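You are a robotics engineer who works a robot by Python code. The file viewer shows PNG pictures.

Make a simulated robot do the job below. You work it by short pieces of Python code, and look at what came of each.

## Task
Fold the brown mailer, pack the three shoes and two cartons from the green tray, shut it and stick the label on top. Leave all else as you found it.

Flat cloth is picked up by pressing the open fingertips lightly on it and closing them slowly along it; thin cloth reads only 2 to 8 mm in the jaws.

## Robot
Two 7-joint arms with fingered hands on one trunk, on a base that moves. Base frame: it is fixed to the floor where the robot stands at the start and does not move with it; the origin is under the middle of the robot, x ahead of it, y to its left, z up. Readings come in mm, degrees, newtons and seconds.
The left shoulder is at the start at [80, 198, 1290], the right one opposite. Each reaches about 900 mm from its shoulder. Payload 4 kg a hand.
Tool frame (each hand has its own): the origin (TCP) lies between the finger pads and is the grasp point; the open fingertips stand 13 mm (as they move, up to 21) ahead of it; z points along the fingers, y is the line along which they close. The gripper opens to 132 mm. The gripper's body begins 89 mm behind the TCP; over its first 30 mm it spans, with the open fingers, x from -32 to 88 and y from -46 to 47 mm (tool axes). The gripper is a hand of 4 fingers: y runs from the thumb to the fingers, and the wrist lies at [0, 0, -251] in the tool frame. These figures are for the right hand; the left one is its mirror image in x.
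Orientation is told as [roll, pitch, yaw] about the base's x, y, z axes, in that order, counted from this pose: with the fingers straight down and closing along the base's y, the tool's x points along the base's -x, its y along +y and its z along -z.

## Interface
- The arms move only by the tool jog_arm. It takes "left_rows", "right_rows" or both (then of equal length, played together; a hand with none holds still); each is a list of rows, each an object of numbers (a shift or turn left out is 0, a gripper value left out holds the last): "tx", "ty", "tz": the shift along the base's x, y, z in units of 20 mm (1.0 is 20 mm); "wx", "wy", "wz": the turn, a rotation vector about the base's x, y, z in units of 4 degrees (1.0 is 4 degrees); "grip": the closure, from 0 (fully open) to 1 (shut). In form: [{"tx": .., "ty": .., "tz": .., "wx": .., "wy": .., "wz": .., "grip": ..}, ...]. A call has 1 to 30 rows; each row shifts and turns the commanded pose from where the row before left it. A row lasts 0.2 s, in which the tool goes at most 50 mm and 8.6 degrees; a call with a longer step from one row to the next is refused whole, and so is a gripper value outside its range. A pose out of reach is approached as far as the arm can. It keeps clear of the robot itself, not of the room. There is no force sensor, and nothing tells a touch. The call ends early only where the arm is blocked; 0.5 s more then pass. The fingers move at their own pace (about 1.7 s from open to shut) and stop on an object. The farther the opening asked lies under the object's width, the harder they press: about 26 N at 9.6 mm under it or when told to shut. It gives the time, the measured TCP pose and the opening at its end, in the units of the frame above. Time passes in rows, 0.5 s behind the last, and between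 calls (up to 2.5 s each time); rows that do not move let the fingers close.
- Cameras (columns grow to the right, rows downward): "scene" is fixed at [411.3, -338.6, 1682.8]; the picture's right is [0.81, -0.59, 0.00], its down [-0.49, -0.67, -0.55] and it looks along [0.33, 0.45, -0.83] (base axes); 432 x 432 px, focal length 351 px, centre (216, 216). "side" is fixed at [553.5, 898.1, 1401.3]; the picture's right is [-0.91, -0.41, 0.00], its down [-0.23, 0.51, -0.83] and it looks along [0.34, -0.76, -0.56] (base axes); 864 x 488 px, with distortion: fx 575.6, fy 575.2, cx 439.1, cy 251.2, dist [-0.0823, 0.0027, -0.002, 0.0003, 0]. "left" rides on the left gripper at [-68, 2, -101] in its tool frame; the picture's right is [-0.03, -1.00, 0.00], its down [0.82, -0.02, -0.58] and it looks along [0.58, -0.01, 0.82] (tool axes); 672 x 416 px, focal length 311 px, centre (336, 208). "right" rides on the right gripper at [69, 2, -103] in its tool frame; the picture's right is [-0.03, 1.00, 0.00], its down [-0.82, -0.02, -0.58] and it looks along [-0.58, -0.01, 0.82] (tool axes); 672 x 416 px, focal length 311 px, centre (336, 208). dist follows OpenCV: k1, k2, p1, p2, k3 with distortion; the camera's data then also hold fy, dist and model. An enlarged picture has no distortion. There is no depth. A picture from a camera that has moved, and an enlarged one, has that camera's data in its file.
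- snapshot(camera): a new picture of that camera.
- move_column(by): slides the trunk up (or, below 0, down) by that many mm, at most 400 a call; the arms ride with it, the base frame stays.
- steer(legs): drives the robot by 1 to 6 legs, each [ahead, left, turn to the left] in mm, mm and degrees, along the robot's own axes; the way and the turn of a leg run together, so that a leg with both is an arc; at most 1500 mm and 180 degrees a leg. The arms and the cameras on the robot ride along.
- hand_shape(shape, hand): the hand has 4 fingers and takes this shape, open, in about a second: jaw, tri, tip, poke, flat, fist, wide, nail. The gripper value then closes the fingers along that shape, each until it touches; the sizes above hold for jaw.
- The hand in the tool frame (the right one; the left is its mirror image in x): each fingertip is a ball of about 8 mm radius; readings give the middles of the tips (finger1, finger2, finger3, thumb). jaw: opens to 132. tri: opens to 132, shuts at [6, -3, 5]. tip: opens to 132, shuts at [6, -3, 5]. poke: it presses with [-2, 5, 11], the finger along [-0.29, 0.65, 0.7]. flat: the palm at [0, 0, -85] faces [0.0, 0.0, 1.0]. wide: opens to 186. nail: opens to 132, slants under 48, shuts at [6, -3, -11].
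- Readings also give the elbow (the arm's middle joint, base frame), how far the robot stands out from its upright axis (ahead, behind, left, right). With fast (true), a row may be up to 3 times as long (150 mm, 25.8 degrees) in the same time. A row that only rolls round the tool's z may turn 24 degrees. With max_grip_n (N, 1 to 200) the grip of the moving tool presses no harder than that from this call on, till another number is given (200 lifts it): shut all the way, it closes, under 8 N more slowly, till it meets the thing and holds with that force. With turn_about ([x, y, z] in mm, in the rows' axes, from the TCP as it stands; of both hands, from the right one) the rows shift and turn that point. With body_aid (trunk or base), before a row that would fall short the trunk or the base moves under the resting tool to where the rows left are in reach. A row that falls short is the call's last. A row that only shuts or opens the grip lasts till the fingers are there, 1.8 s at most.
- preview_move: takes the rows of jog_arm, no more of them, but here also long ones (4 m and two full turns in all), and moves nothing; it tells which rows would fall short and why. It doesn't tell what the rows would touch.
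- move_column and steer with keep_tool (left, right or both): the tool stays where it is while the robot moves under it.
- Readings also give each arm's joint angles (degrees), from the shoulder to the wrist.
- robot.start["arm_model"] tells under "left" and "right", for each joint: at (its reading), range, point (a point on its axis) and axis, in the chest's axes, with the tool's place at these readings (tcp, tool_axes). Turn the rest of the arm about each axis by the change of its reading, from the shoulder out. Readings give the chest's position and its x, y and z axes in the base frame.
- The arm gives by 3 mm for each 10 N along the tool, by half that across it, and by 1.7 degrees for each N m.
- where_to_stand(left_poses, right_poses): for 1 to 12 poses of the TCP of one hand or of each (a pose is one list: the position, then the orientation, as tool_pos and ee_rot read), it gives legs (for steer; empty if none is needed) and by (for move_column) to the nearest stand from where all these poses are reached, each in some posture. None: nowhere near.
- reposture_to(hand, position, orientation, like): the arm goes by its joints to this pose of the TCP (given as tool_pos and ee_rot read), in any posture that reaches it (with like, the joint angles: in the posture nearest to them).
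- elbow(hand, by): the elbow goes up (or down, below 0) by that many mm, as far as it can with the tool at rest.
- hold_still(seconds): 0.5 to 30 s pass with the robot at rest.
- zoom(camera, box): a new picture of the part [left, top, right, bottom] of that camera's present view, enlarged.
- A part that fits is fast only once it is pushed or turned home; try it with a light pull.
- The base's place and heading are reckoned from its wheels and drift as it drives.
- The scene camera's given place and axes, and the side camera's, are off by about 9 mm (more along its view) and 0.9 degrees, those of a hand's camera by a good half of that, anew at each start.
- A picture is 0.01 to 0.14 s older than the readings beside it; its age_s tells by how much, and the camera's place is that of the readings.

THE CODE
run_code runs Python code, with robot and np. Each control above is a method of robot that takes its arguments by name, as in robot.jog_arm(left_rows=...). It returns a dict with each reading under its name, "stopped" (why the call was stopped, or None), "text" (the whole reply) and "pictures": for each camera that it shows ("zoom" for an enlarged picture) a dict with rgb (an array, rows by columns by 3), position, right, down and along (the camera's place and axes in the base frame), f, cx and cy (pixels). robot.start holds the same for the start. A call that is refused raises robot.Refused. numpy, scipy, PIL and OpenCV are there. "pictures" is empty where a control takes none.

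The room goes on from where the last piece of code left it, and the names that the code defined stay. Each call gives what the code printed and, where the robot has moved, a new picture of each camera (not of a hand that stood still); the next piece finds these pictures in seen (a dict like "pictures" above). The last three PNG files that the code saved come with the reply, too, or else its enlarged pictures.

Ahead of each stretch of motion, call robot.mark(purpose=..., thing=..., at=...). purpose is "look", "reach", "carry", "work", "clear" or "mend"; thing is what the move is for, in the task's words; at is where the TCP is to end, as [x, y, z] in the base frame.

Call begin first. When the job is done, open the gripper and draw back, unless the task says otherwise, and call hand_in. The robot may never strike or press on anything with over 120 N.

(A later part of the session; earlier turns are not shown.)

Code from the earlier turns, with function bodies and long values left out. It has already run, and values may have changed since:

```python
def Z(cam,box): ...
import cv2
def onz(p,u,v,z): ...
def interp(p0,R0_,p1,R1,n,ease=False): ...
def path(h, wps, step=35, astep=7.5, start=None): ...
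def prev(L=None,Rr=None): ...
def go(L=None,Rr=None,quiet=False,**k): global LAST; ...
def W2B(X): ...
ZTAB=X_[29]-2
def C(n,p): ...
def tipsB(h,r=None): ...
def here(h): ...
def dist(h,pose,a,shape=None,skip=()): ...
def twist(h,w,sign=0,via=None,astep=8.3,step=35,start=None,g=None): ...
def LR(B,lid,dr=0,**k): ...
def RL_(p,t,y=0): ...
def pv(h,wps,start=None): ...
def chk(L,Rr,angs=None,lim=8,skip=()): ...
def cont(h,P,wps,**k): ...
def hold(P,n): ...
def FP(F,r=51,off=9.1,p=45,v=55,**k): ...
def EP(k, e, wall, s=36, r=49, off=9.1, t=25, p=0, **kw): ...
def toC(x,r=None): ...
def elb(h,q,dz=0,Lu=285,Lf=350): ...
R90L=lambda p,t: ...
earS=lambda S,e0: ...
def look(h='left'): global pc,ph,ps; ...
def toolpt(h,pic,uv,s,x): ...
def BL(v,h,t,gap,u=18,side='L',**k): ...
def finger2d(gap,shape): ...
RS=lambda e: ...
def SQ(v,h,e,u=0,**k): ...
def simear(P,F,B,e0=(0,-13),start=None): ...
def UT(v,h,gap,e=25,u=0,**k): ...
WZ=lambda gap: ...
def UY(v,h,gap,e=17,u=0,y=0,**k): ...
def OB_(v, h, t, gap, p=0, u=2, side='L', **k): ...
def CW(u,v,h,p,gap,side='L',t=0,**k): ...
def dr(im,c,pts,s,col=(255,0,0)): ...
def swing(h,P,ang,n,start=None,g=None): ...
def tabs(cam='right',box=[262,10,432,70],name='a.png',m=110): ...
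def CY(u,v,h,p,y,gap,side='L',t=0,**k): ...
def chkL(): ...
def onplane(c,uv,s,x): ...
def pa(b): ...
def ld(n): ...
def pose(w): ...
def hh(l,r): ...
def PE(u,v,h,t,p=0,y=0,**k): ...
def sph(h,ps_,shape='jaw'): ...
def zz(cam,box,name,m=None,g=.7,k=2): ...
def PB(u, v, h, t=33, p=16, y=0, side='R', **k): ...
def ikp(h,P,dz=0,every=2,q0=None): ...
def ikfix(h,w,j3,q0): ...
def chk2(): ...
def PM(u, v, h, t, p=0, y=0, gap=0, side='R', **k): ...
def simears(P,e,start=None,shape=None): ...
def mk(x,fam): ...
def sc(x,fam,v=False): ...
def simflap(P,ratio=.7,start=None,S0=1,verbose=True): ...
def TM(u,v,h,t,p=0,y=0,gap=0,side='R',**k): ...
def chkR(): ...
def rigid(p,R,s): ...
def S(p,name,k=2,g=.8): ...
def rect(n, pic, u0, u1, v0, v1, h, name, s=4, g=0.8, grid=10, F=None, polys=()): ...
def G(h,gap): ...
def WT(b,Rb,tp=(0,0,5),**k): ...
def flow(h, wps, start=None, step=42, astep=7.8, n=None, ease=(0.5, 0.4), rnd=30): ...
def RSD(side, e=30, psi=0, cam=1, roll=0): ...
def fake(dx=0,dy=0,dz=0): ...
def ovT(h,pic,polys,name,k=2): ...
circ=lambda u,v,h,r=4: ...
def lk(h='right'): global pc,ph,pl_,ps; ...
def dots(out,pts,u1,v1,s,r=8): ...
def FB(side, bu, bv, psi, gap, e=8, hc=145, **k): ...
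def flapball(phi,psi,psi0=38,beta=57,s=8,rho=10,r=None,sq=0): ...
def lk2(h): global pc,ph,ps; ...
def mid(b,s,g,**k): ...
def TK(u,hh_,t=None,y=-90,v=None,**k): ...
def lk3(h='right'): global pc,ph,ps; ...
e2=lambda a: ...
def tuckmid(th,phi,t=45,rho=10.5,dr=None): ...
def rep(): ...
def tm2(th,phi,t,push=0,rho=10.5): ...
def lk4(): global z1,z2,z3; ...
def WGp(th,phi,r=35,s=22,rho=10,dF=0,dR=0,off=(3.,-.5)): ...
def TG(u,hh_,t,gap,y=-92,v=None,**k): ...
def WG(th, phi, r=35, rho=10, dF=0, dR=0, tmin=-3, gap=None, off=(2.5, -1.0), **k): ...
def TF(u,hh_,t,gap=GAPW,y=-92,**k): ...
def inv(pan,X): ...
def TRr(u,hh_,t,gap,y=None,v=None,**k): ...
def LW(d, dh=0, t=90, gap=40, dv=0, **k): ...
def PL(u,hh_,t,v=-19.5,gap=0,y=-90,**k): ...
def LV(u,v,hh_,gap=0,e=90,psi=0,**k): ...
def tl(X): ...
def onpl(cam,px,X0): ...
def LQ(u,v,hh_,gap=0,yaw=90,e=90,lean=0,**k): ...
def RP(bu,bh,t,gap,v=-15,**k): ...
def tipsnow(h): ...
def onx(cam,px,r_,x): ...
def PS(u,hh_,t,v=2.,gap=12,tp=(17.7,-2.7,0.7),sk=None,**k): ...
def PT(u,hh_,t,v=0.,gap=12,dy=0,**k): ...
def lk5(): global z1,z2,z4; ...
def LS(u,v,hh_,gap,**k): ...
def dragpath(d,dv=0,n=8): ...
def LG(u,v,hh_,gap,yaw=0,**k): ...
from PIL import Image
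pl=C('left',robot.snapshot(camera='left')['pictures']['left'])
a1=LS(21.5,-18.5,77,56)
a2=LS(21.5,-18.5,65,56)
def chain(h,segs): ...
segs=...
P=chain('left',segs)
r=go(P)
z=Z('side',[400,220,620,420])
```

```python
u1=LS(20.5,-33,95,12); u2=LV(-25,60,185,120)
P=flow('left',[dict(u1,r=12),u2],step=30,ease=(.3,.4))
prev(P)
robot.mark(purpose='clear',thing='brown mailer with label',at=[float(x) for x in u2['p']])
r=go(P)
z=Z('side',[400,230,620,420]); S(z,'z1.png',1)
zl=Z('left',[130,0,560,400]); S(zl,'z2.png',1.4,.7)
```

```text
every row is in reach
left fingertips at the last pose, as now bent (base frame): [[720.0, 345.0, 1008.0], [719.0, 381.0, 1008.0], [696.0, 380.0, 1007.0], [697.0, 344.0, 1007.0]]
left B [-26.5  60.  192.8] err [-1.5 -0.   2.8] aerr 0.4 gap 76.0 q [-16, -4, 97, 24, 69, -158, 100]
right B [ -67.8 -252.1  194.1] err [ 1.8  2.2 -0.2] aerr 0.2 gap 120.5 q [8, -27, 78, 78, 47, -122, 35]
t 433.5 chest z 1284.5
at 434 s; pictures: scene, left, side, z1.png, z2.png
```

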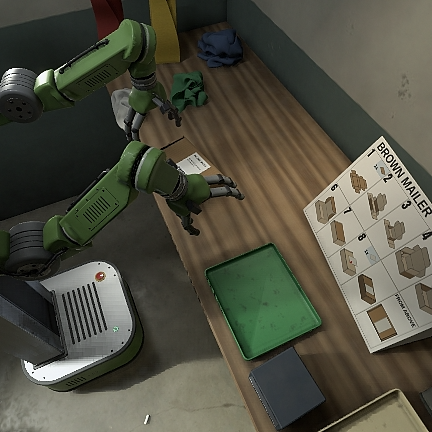

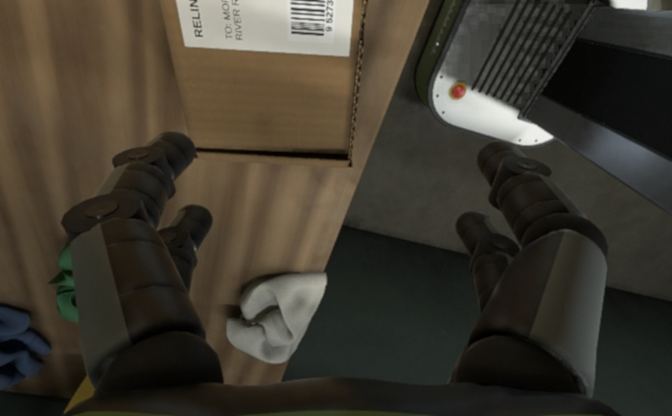

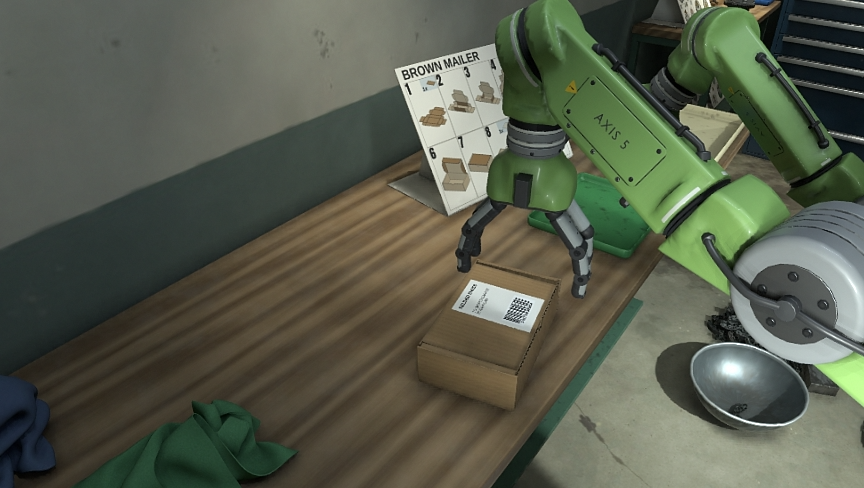

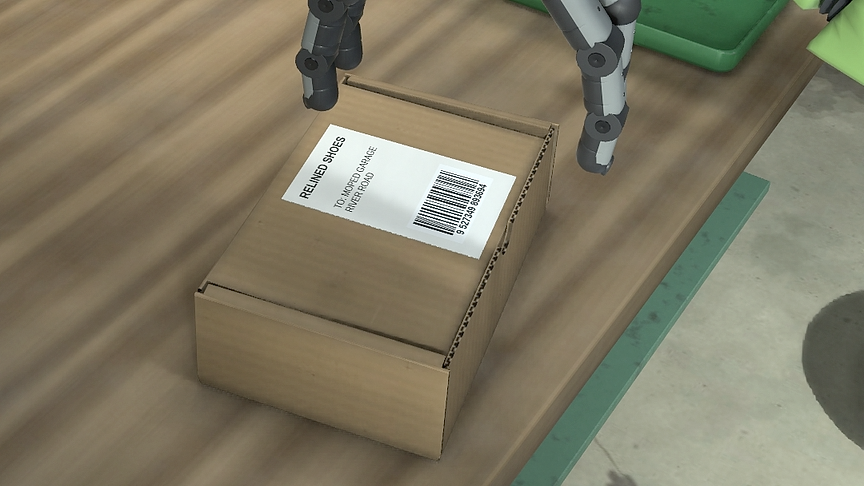

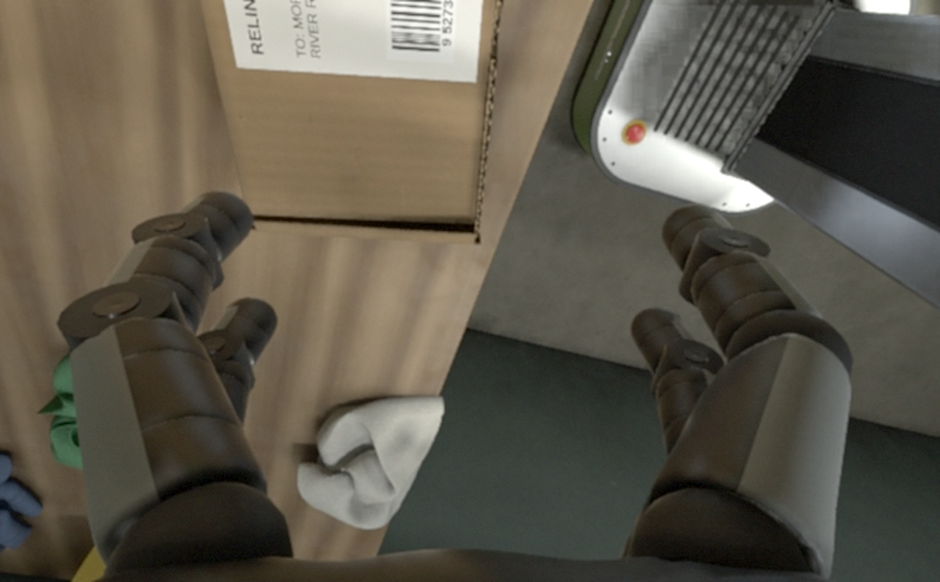

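```python
r=robot.hold_still(seconds=4); LAST=r
print(r['left_finger_gap'],r['right_finger_gap'])
sc=robot.snapshot(camera='scene')['pictures']['scene']['rgb']; sd=robot.snapshot(camera='side')['pictures']['side']['rgb']
s0=robot.start['pictures']
def brr(a):
    a=a.astype(float);return (np.clip(a/np.percentile(a,99.7),0,1)**.7*255).astype(np.uint8)
top=np.hstack([brr(s0['scene']['rgb']),brr(sc)])
Image.fromarray(np.vstack([top,brr(s0['side']['rgb']),brr(sd)])).save('cmp.png')
z=Z('side',[410,250,580,415]); S(z,'z1.png',1.3)
z=Z('scene',[300,130,432,360]); S(z,'z2.png',2,.8)
```

```text
118.8 120.5
at 438 s; pictures: scene, left, side, cmp.png, z1.png, z2.png
```

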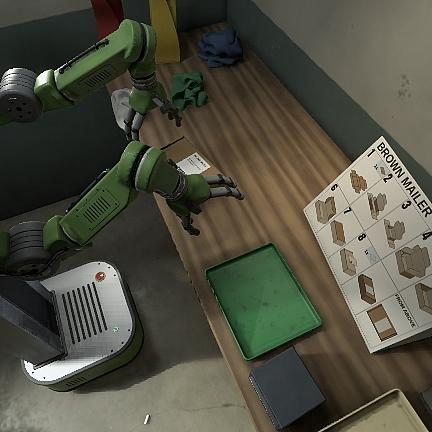

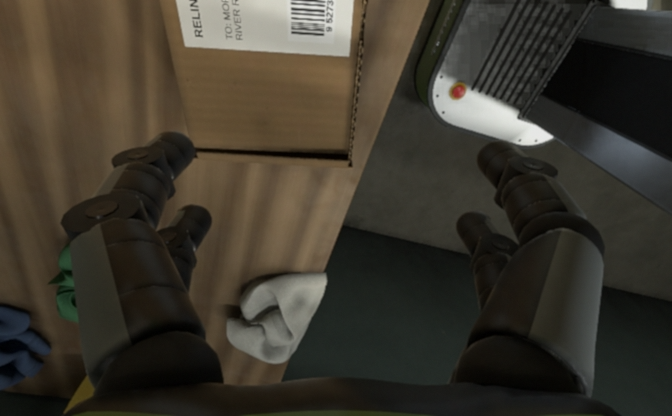

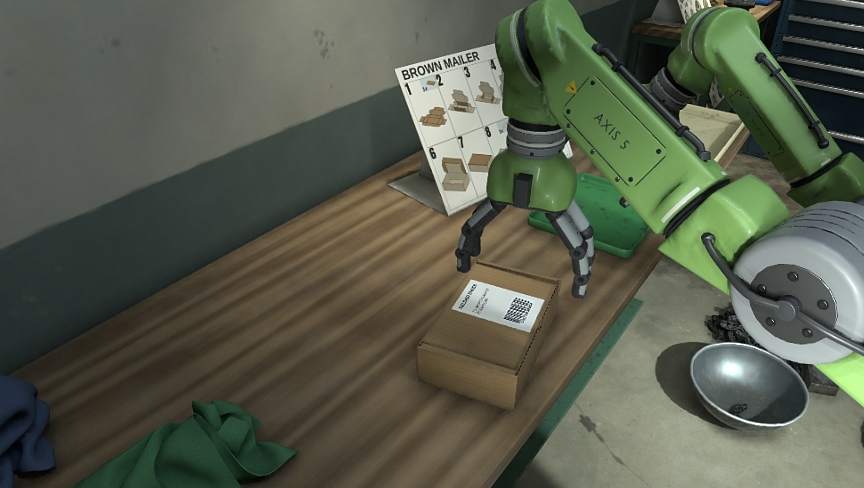

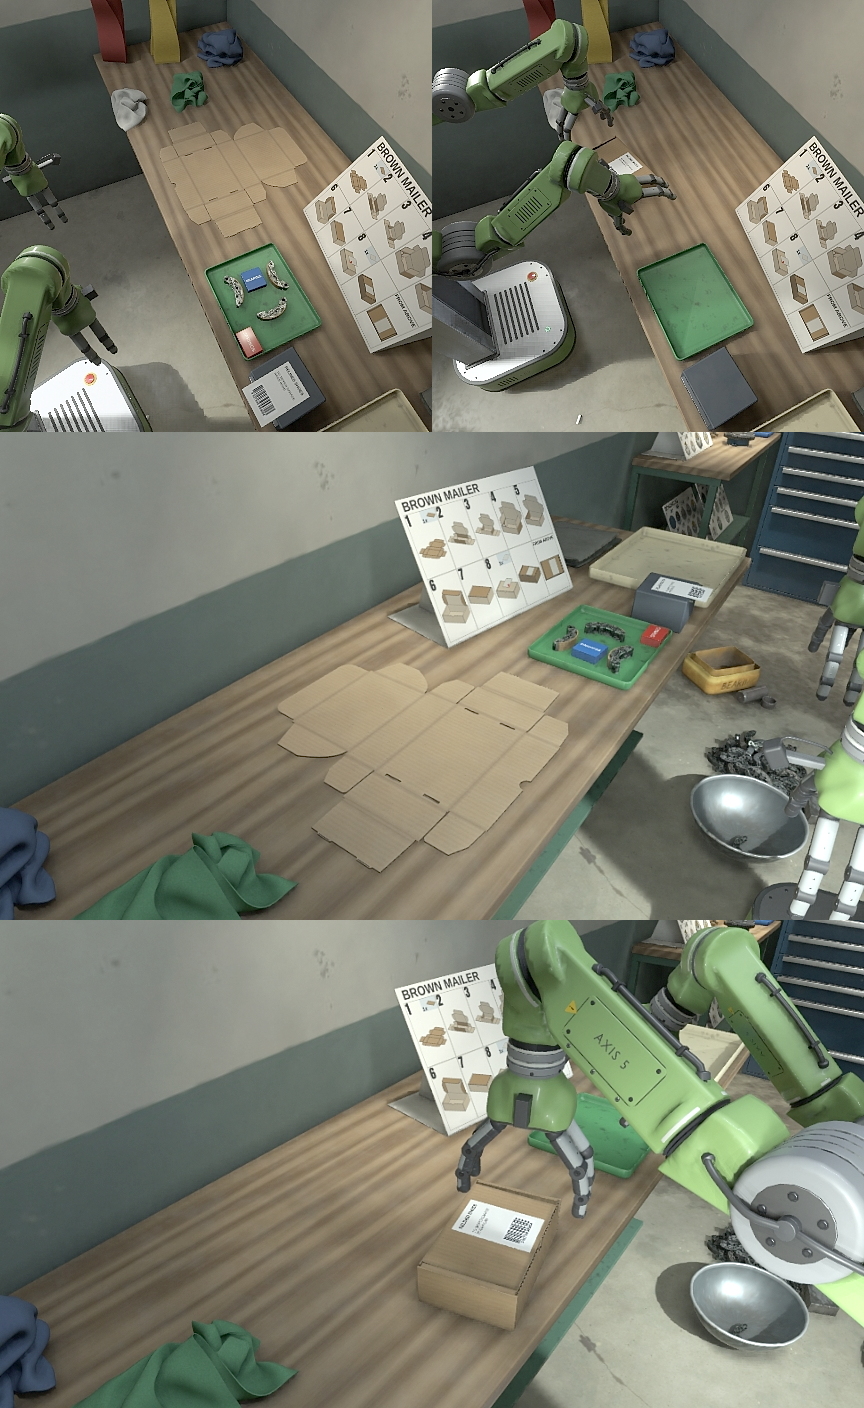

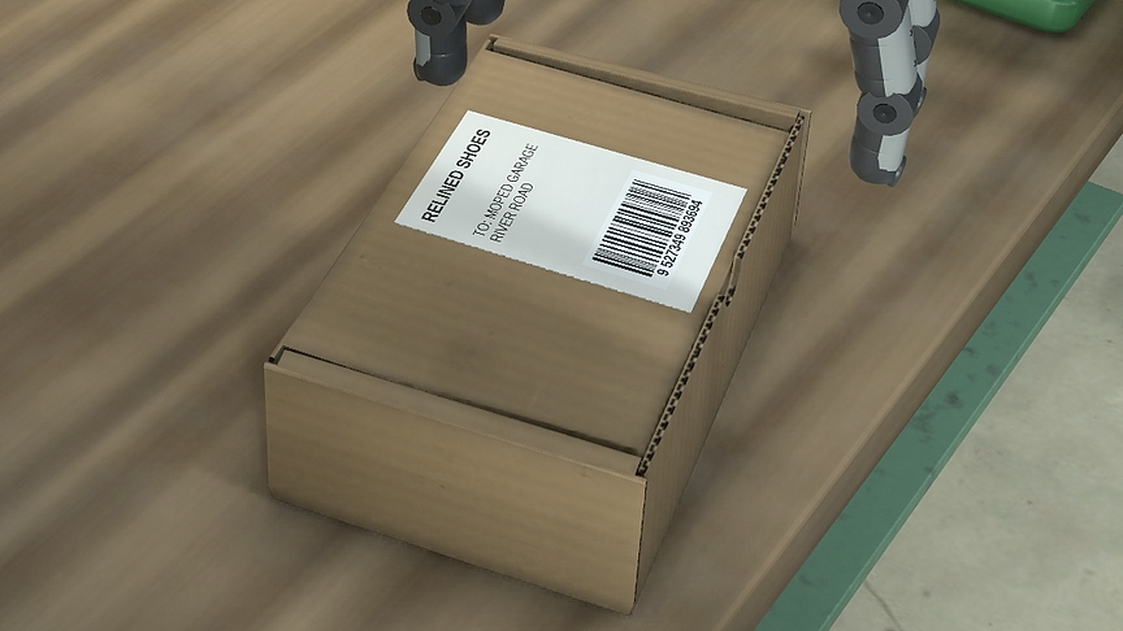

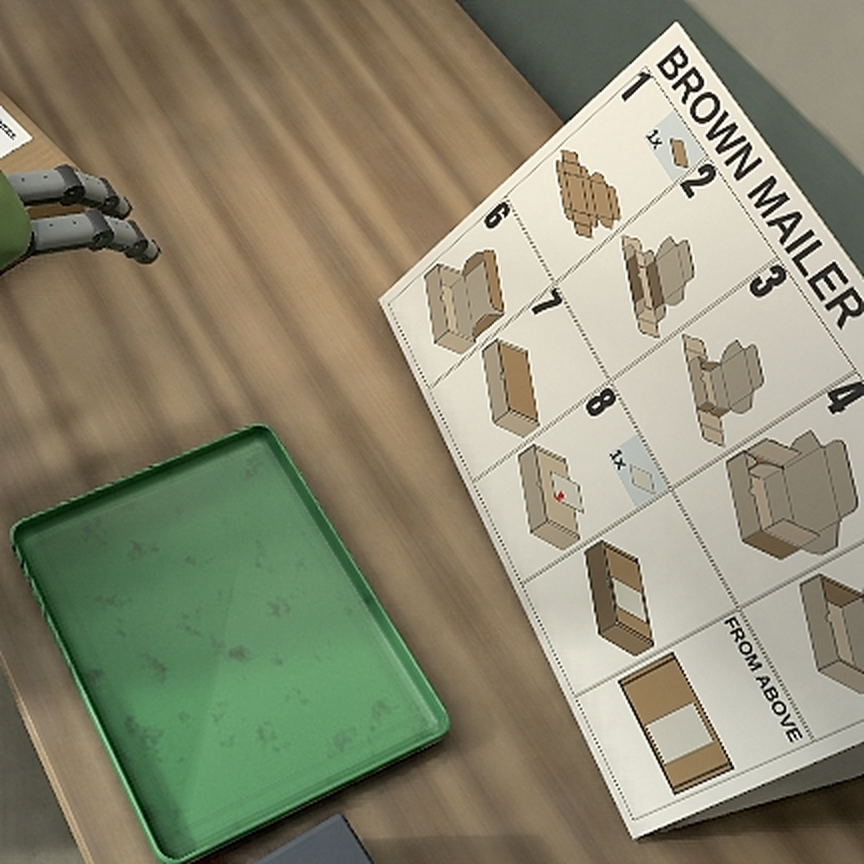

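```python
z=Z('scene',[117,385,177,432]); S(z,'z1.png',1,.8)
p=C('scene',robot.snapshot(camera='scene')['pictures']['scene'])
print(np.round(onz(p,147,419,0)), np.round(onz(p,149,415,0)), np.round(onz(p,146,423,0)))
```

```text
[225. -65.   0.] [239. -57.   0.] [214. -74.   0.]
at 438 s; pictures: z1.png
```

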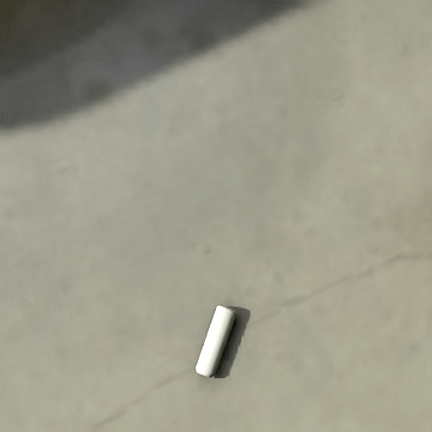

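```python
import glob,os
found=[]
def scan(name,o,d=0):
    if isinstance(o,dict):
        if 'rgb' in o and getattr(o['rgb'],'shape',None)==(432,432,3) and abs(o.get('f',0)-351)<3:
            found.append((name,o['rgb']))
        elif d<3:
            for k,v in list(o.items()): scan(f'{name}.{k}',v,d+1)
    elif isinstance(o,(list,tuple)) and d<2 and len(o)<2000:
        for i,v in enumerate(o): scan(f'{name}[{i}]',v,d+1)
for k,v in list(globals().items()):
    if k not in('found','__builtins__'): scan(k,v)
print(len(found),[n for n,_ in found][:60])
print(sorted(glob.glob('*.png'),key=os.path.getmtime)[:60])
tiles=[]
for n,a in found[:24]:
    tray=a[240:360,200:325]
    tiles.append(np.vstack([cv2.resize(brr(a),(140,140),interpolation=cv2.INTER_AREA),cv2.resize(brr(a)[397:432,130:165],(140,140))]))
while len(tiles)%8: tiles.append(np.zeros_like(tiles[0]))
Image.fromarray(np.vstack([np.hstack(tiles[i:i+8]) for i in range(0,len(tiles),8)])).save('hist.png')
```

```text
4 ['seen.scene', 'p', 'r3.pictures.scene', 's0.scene']
['a.png', 'b.png', 'c.png', 'a_side.png', 'a_left.png', 'a_scene.png', 'l.png', 'cmp.png', 'z2.png', 'z1.png']
at 438 s; pictures: hist.png
```

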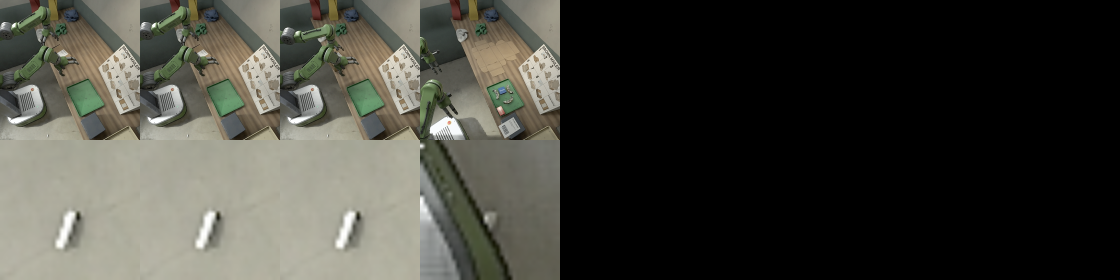

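Request:
hand_in()

```text
Handed in.
```

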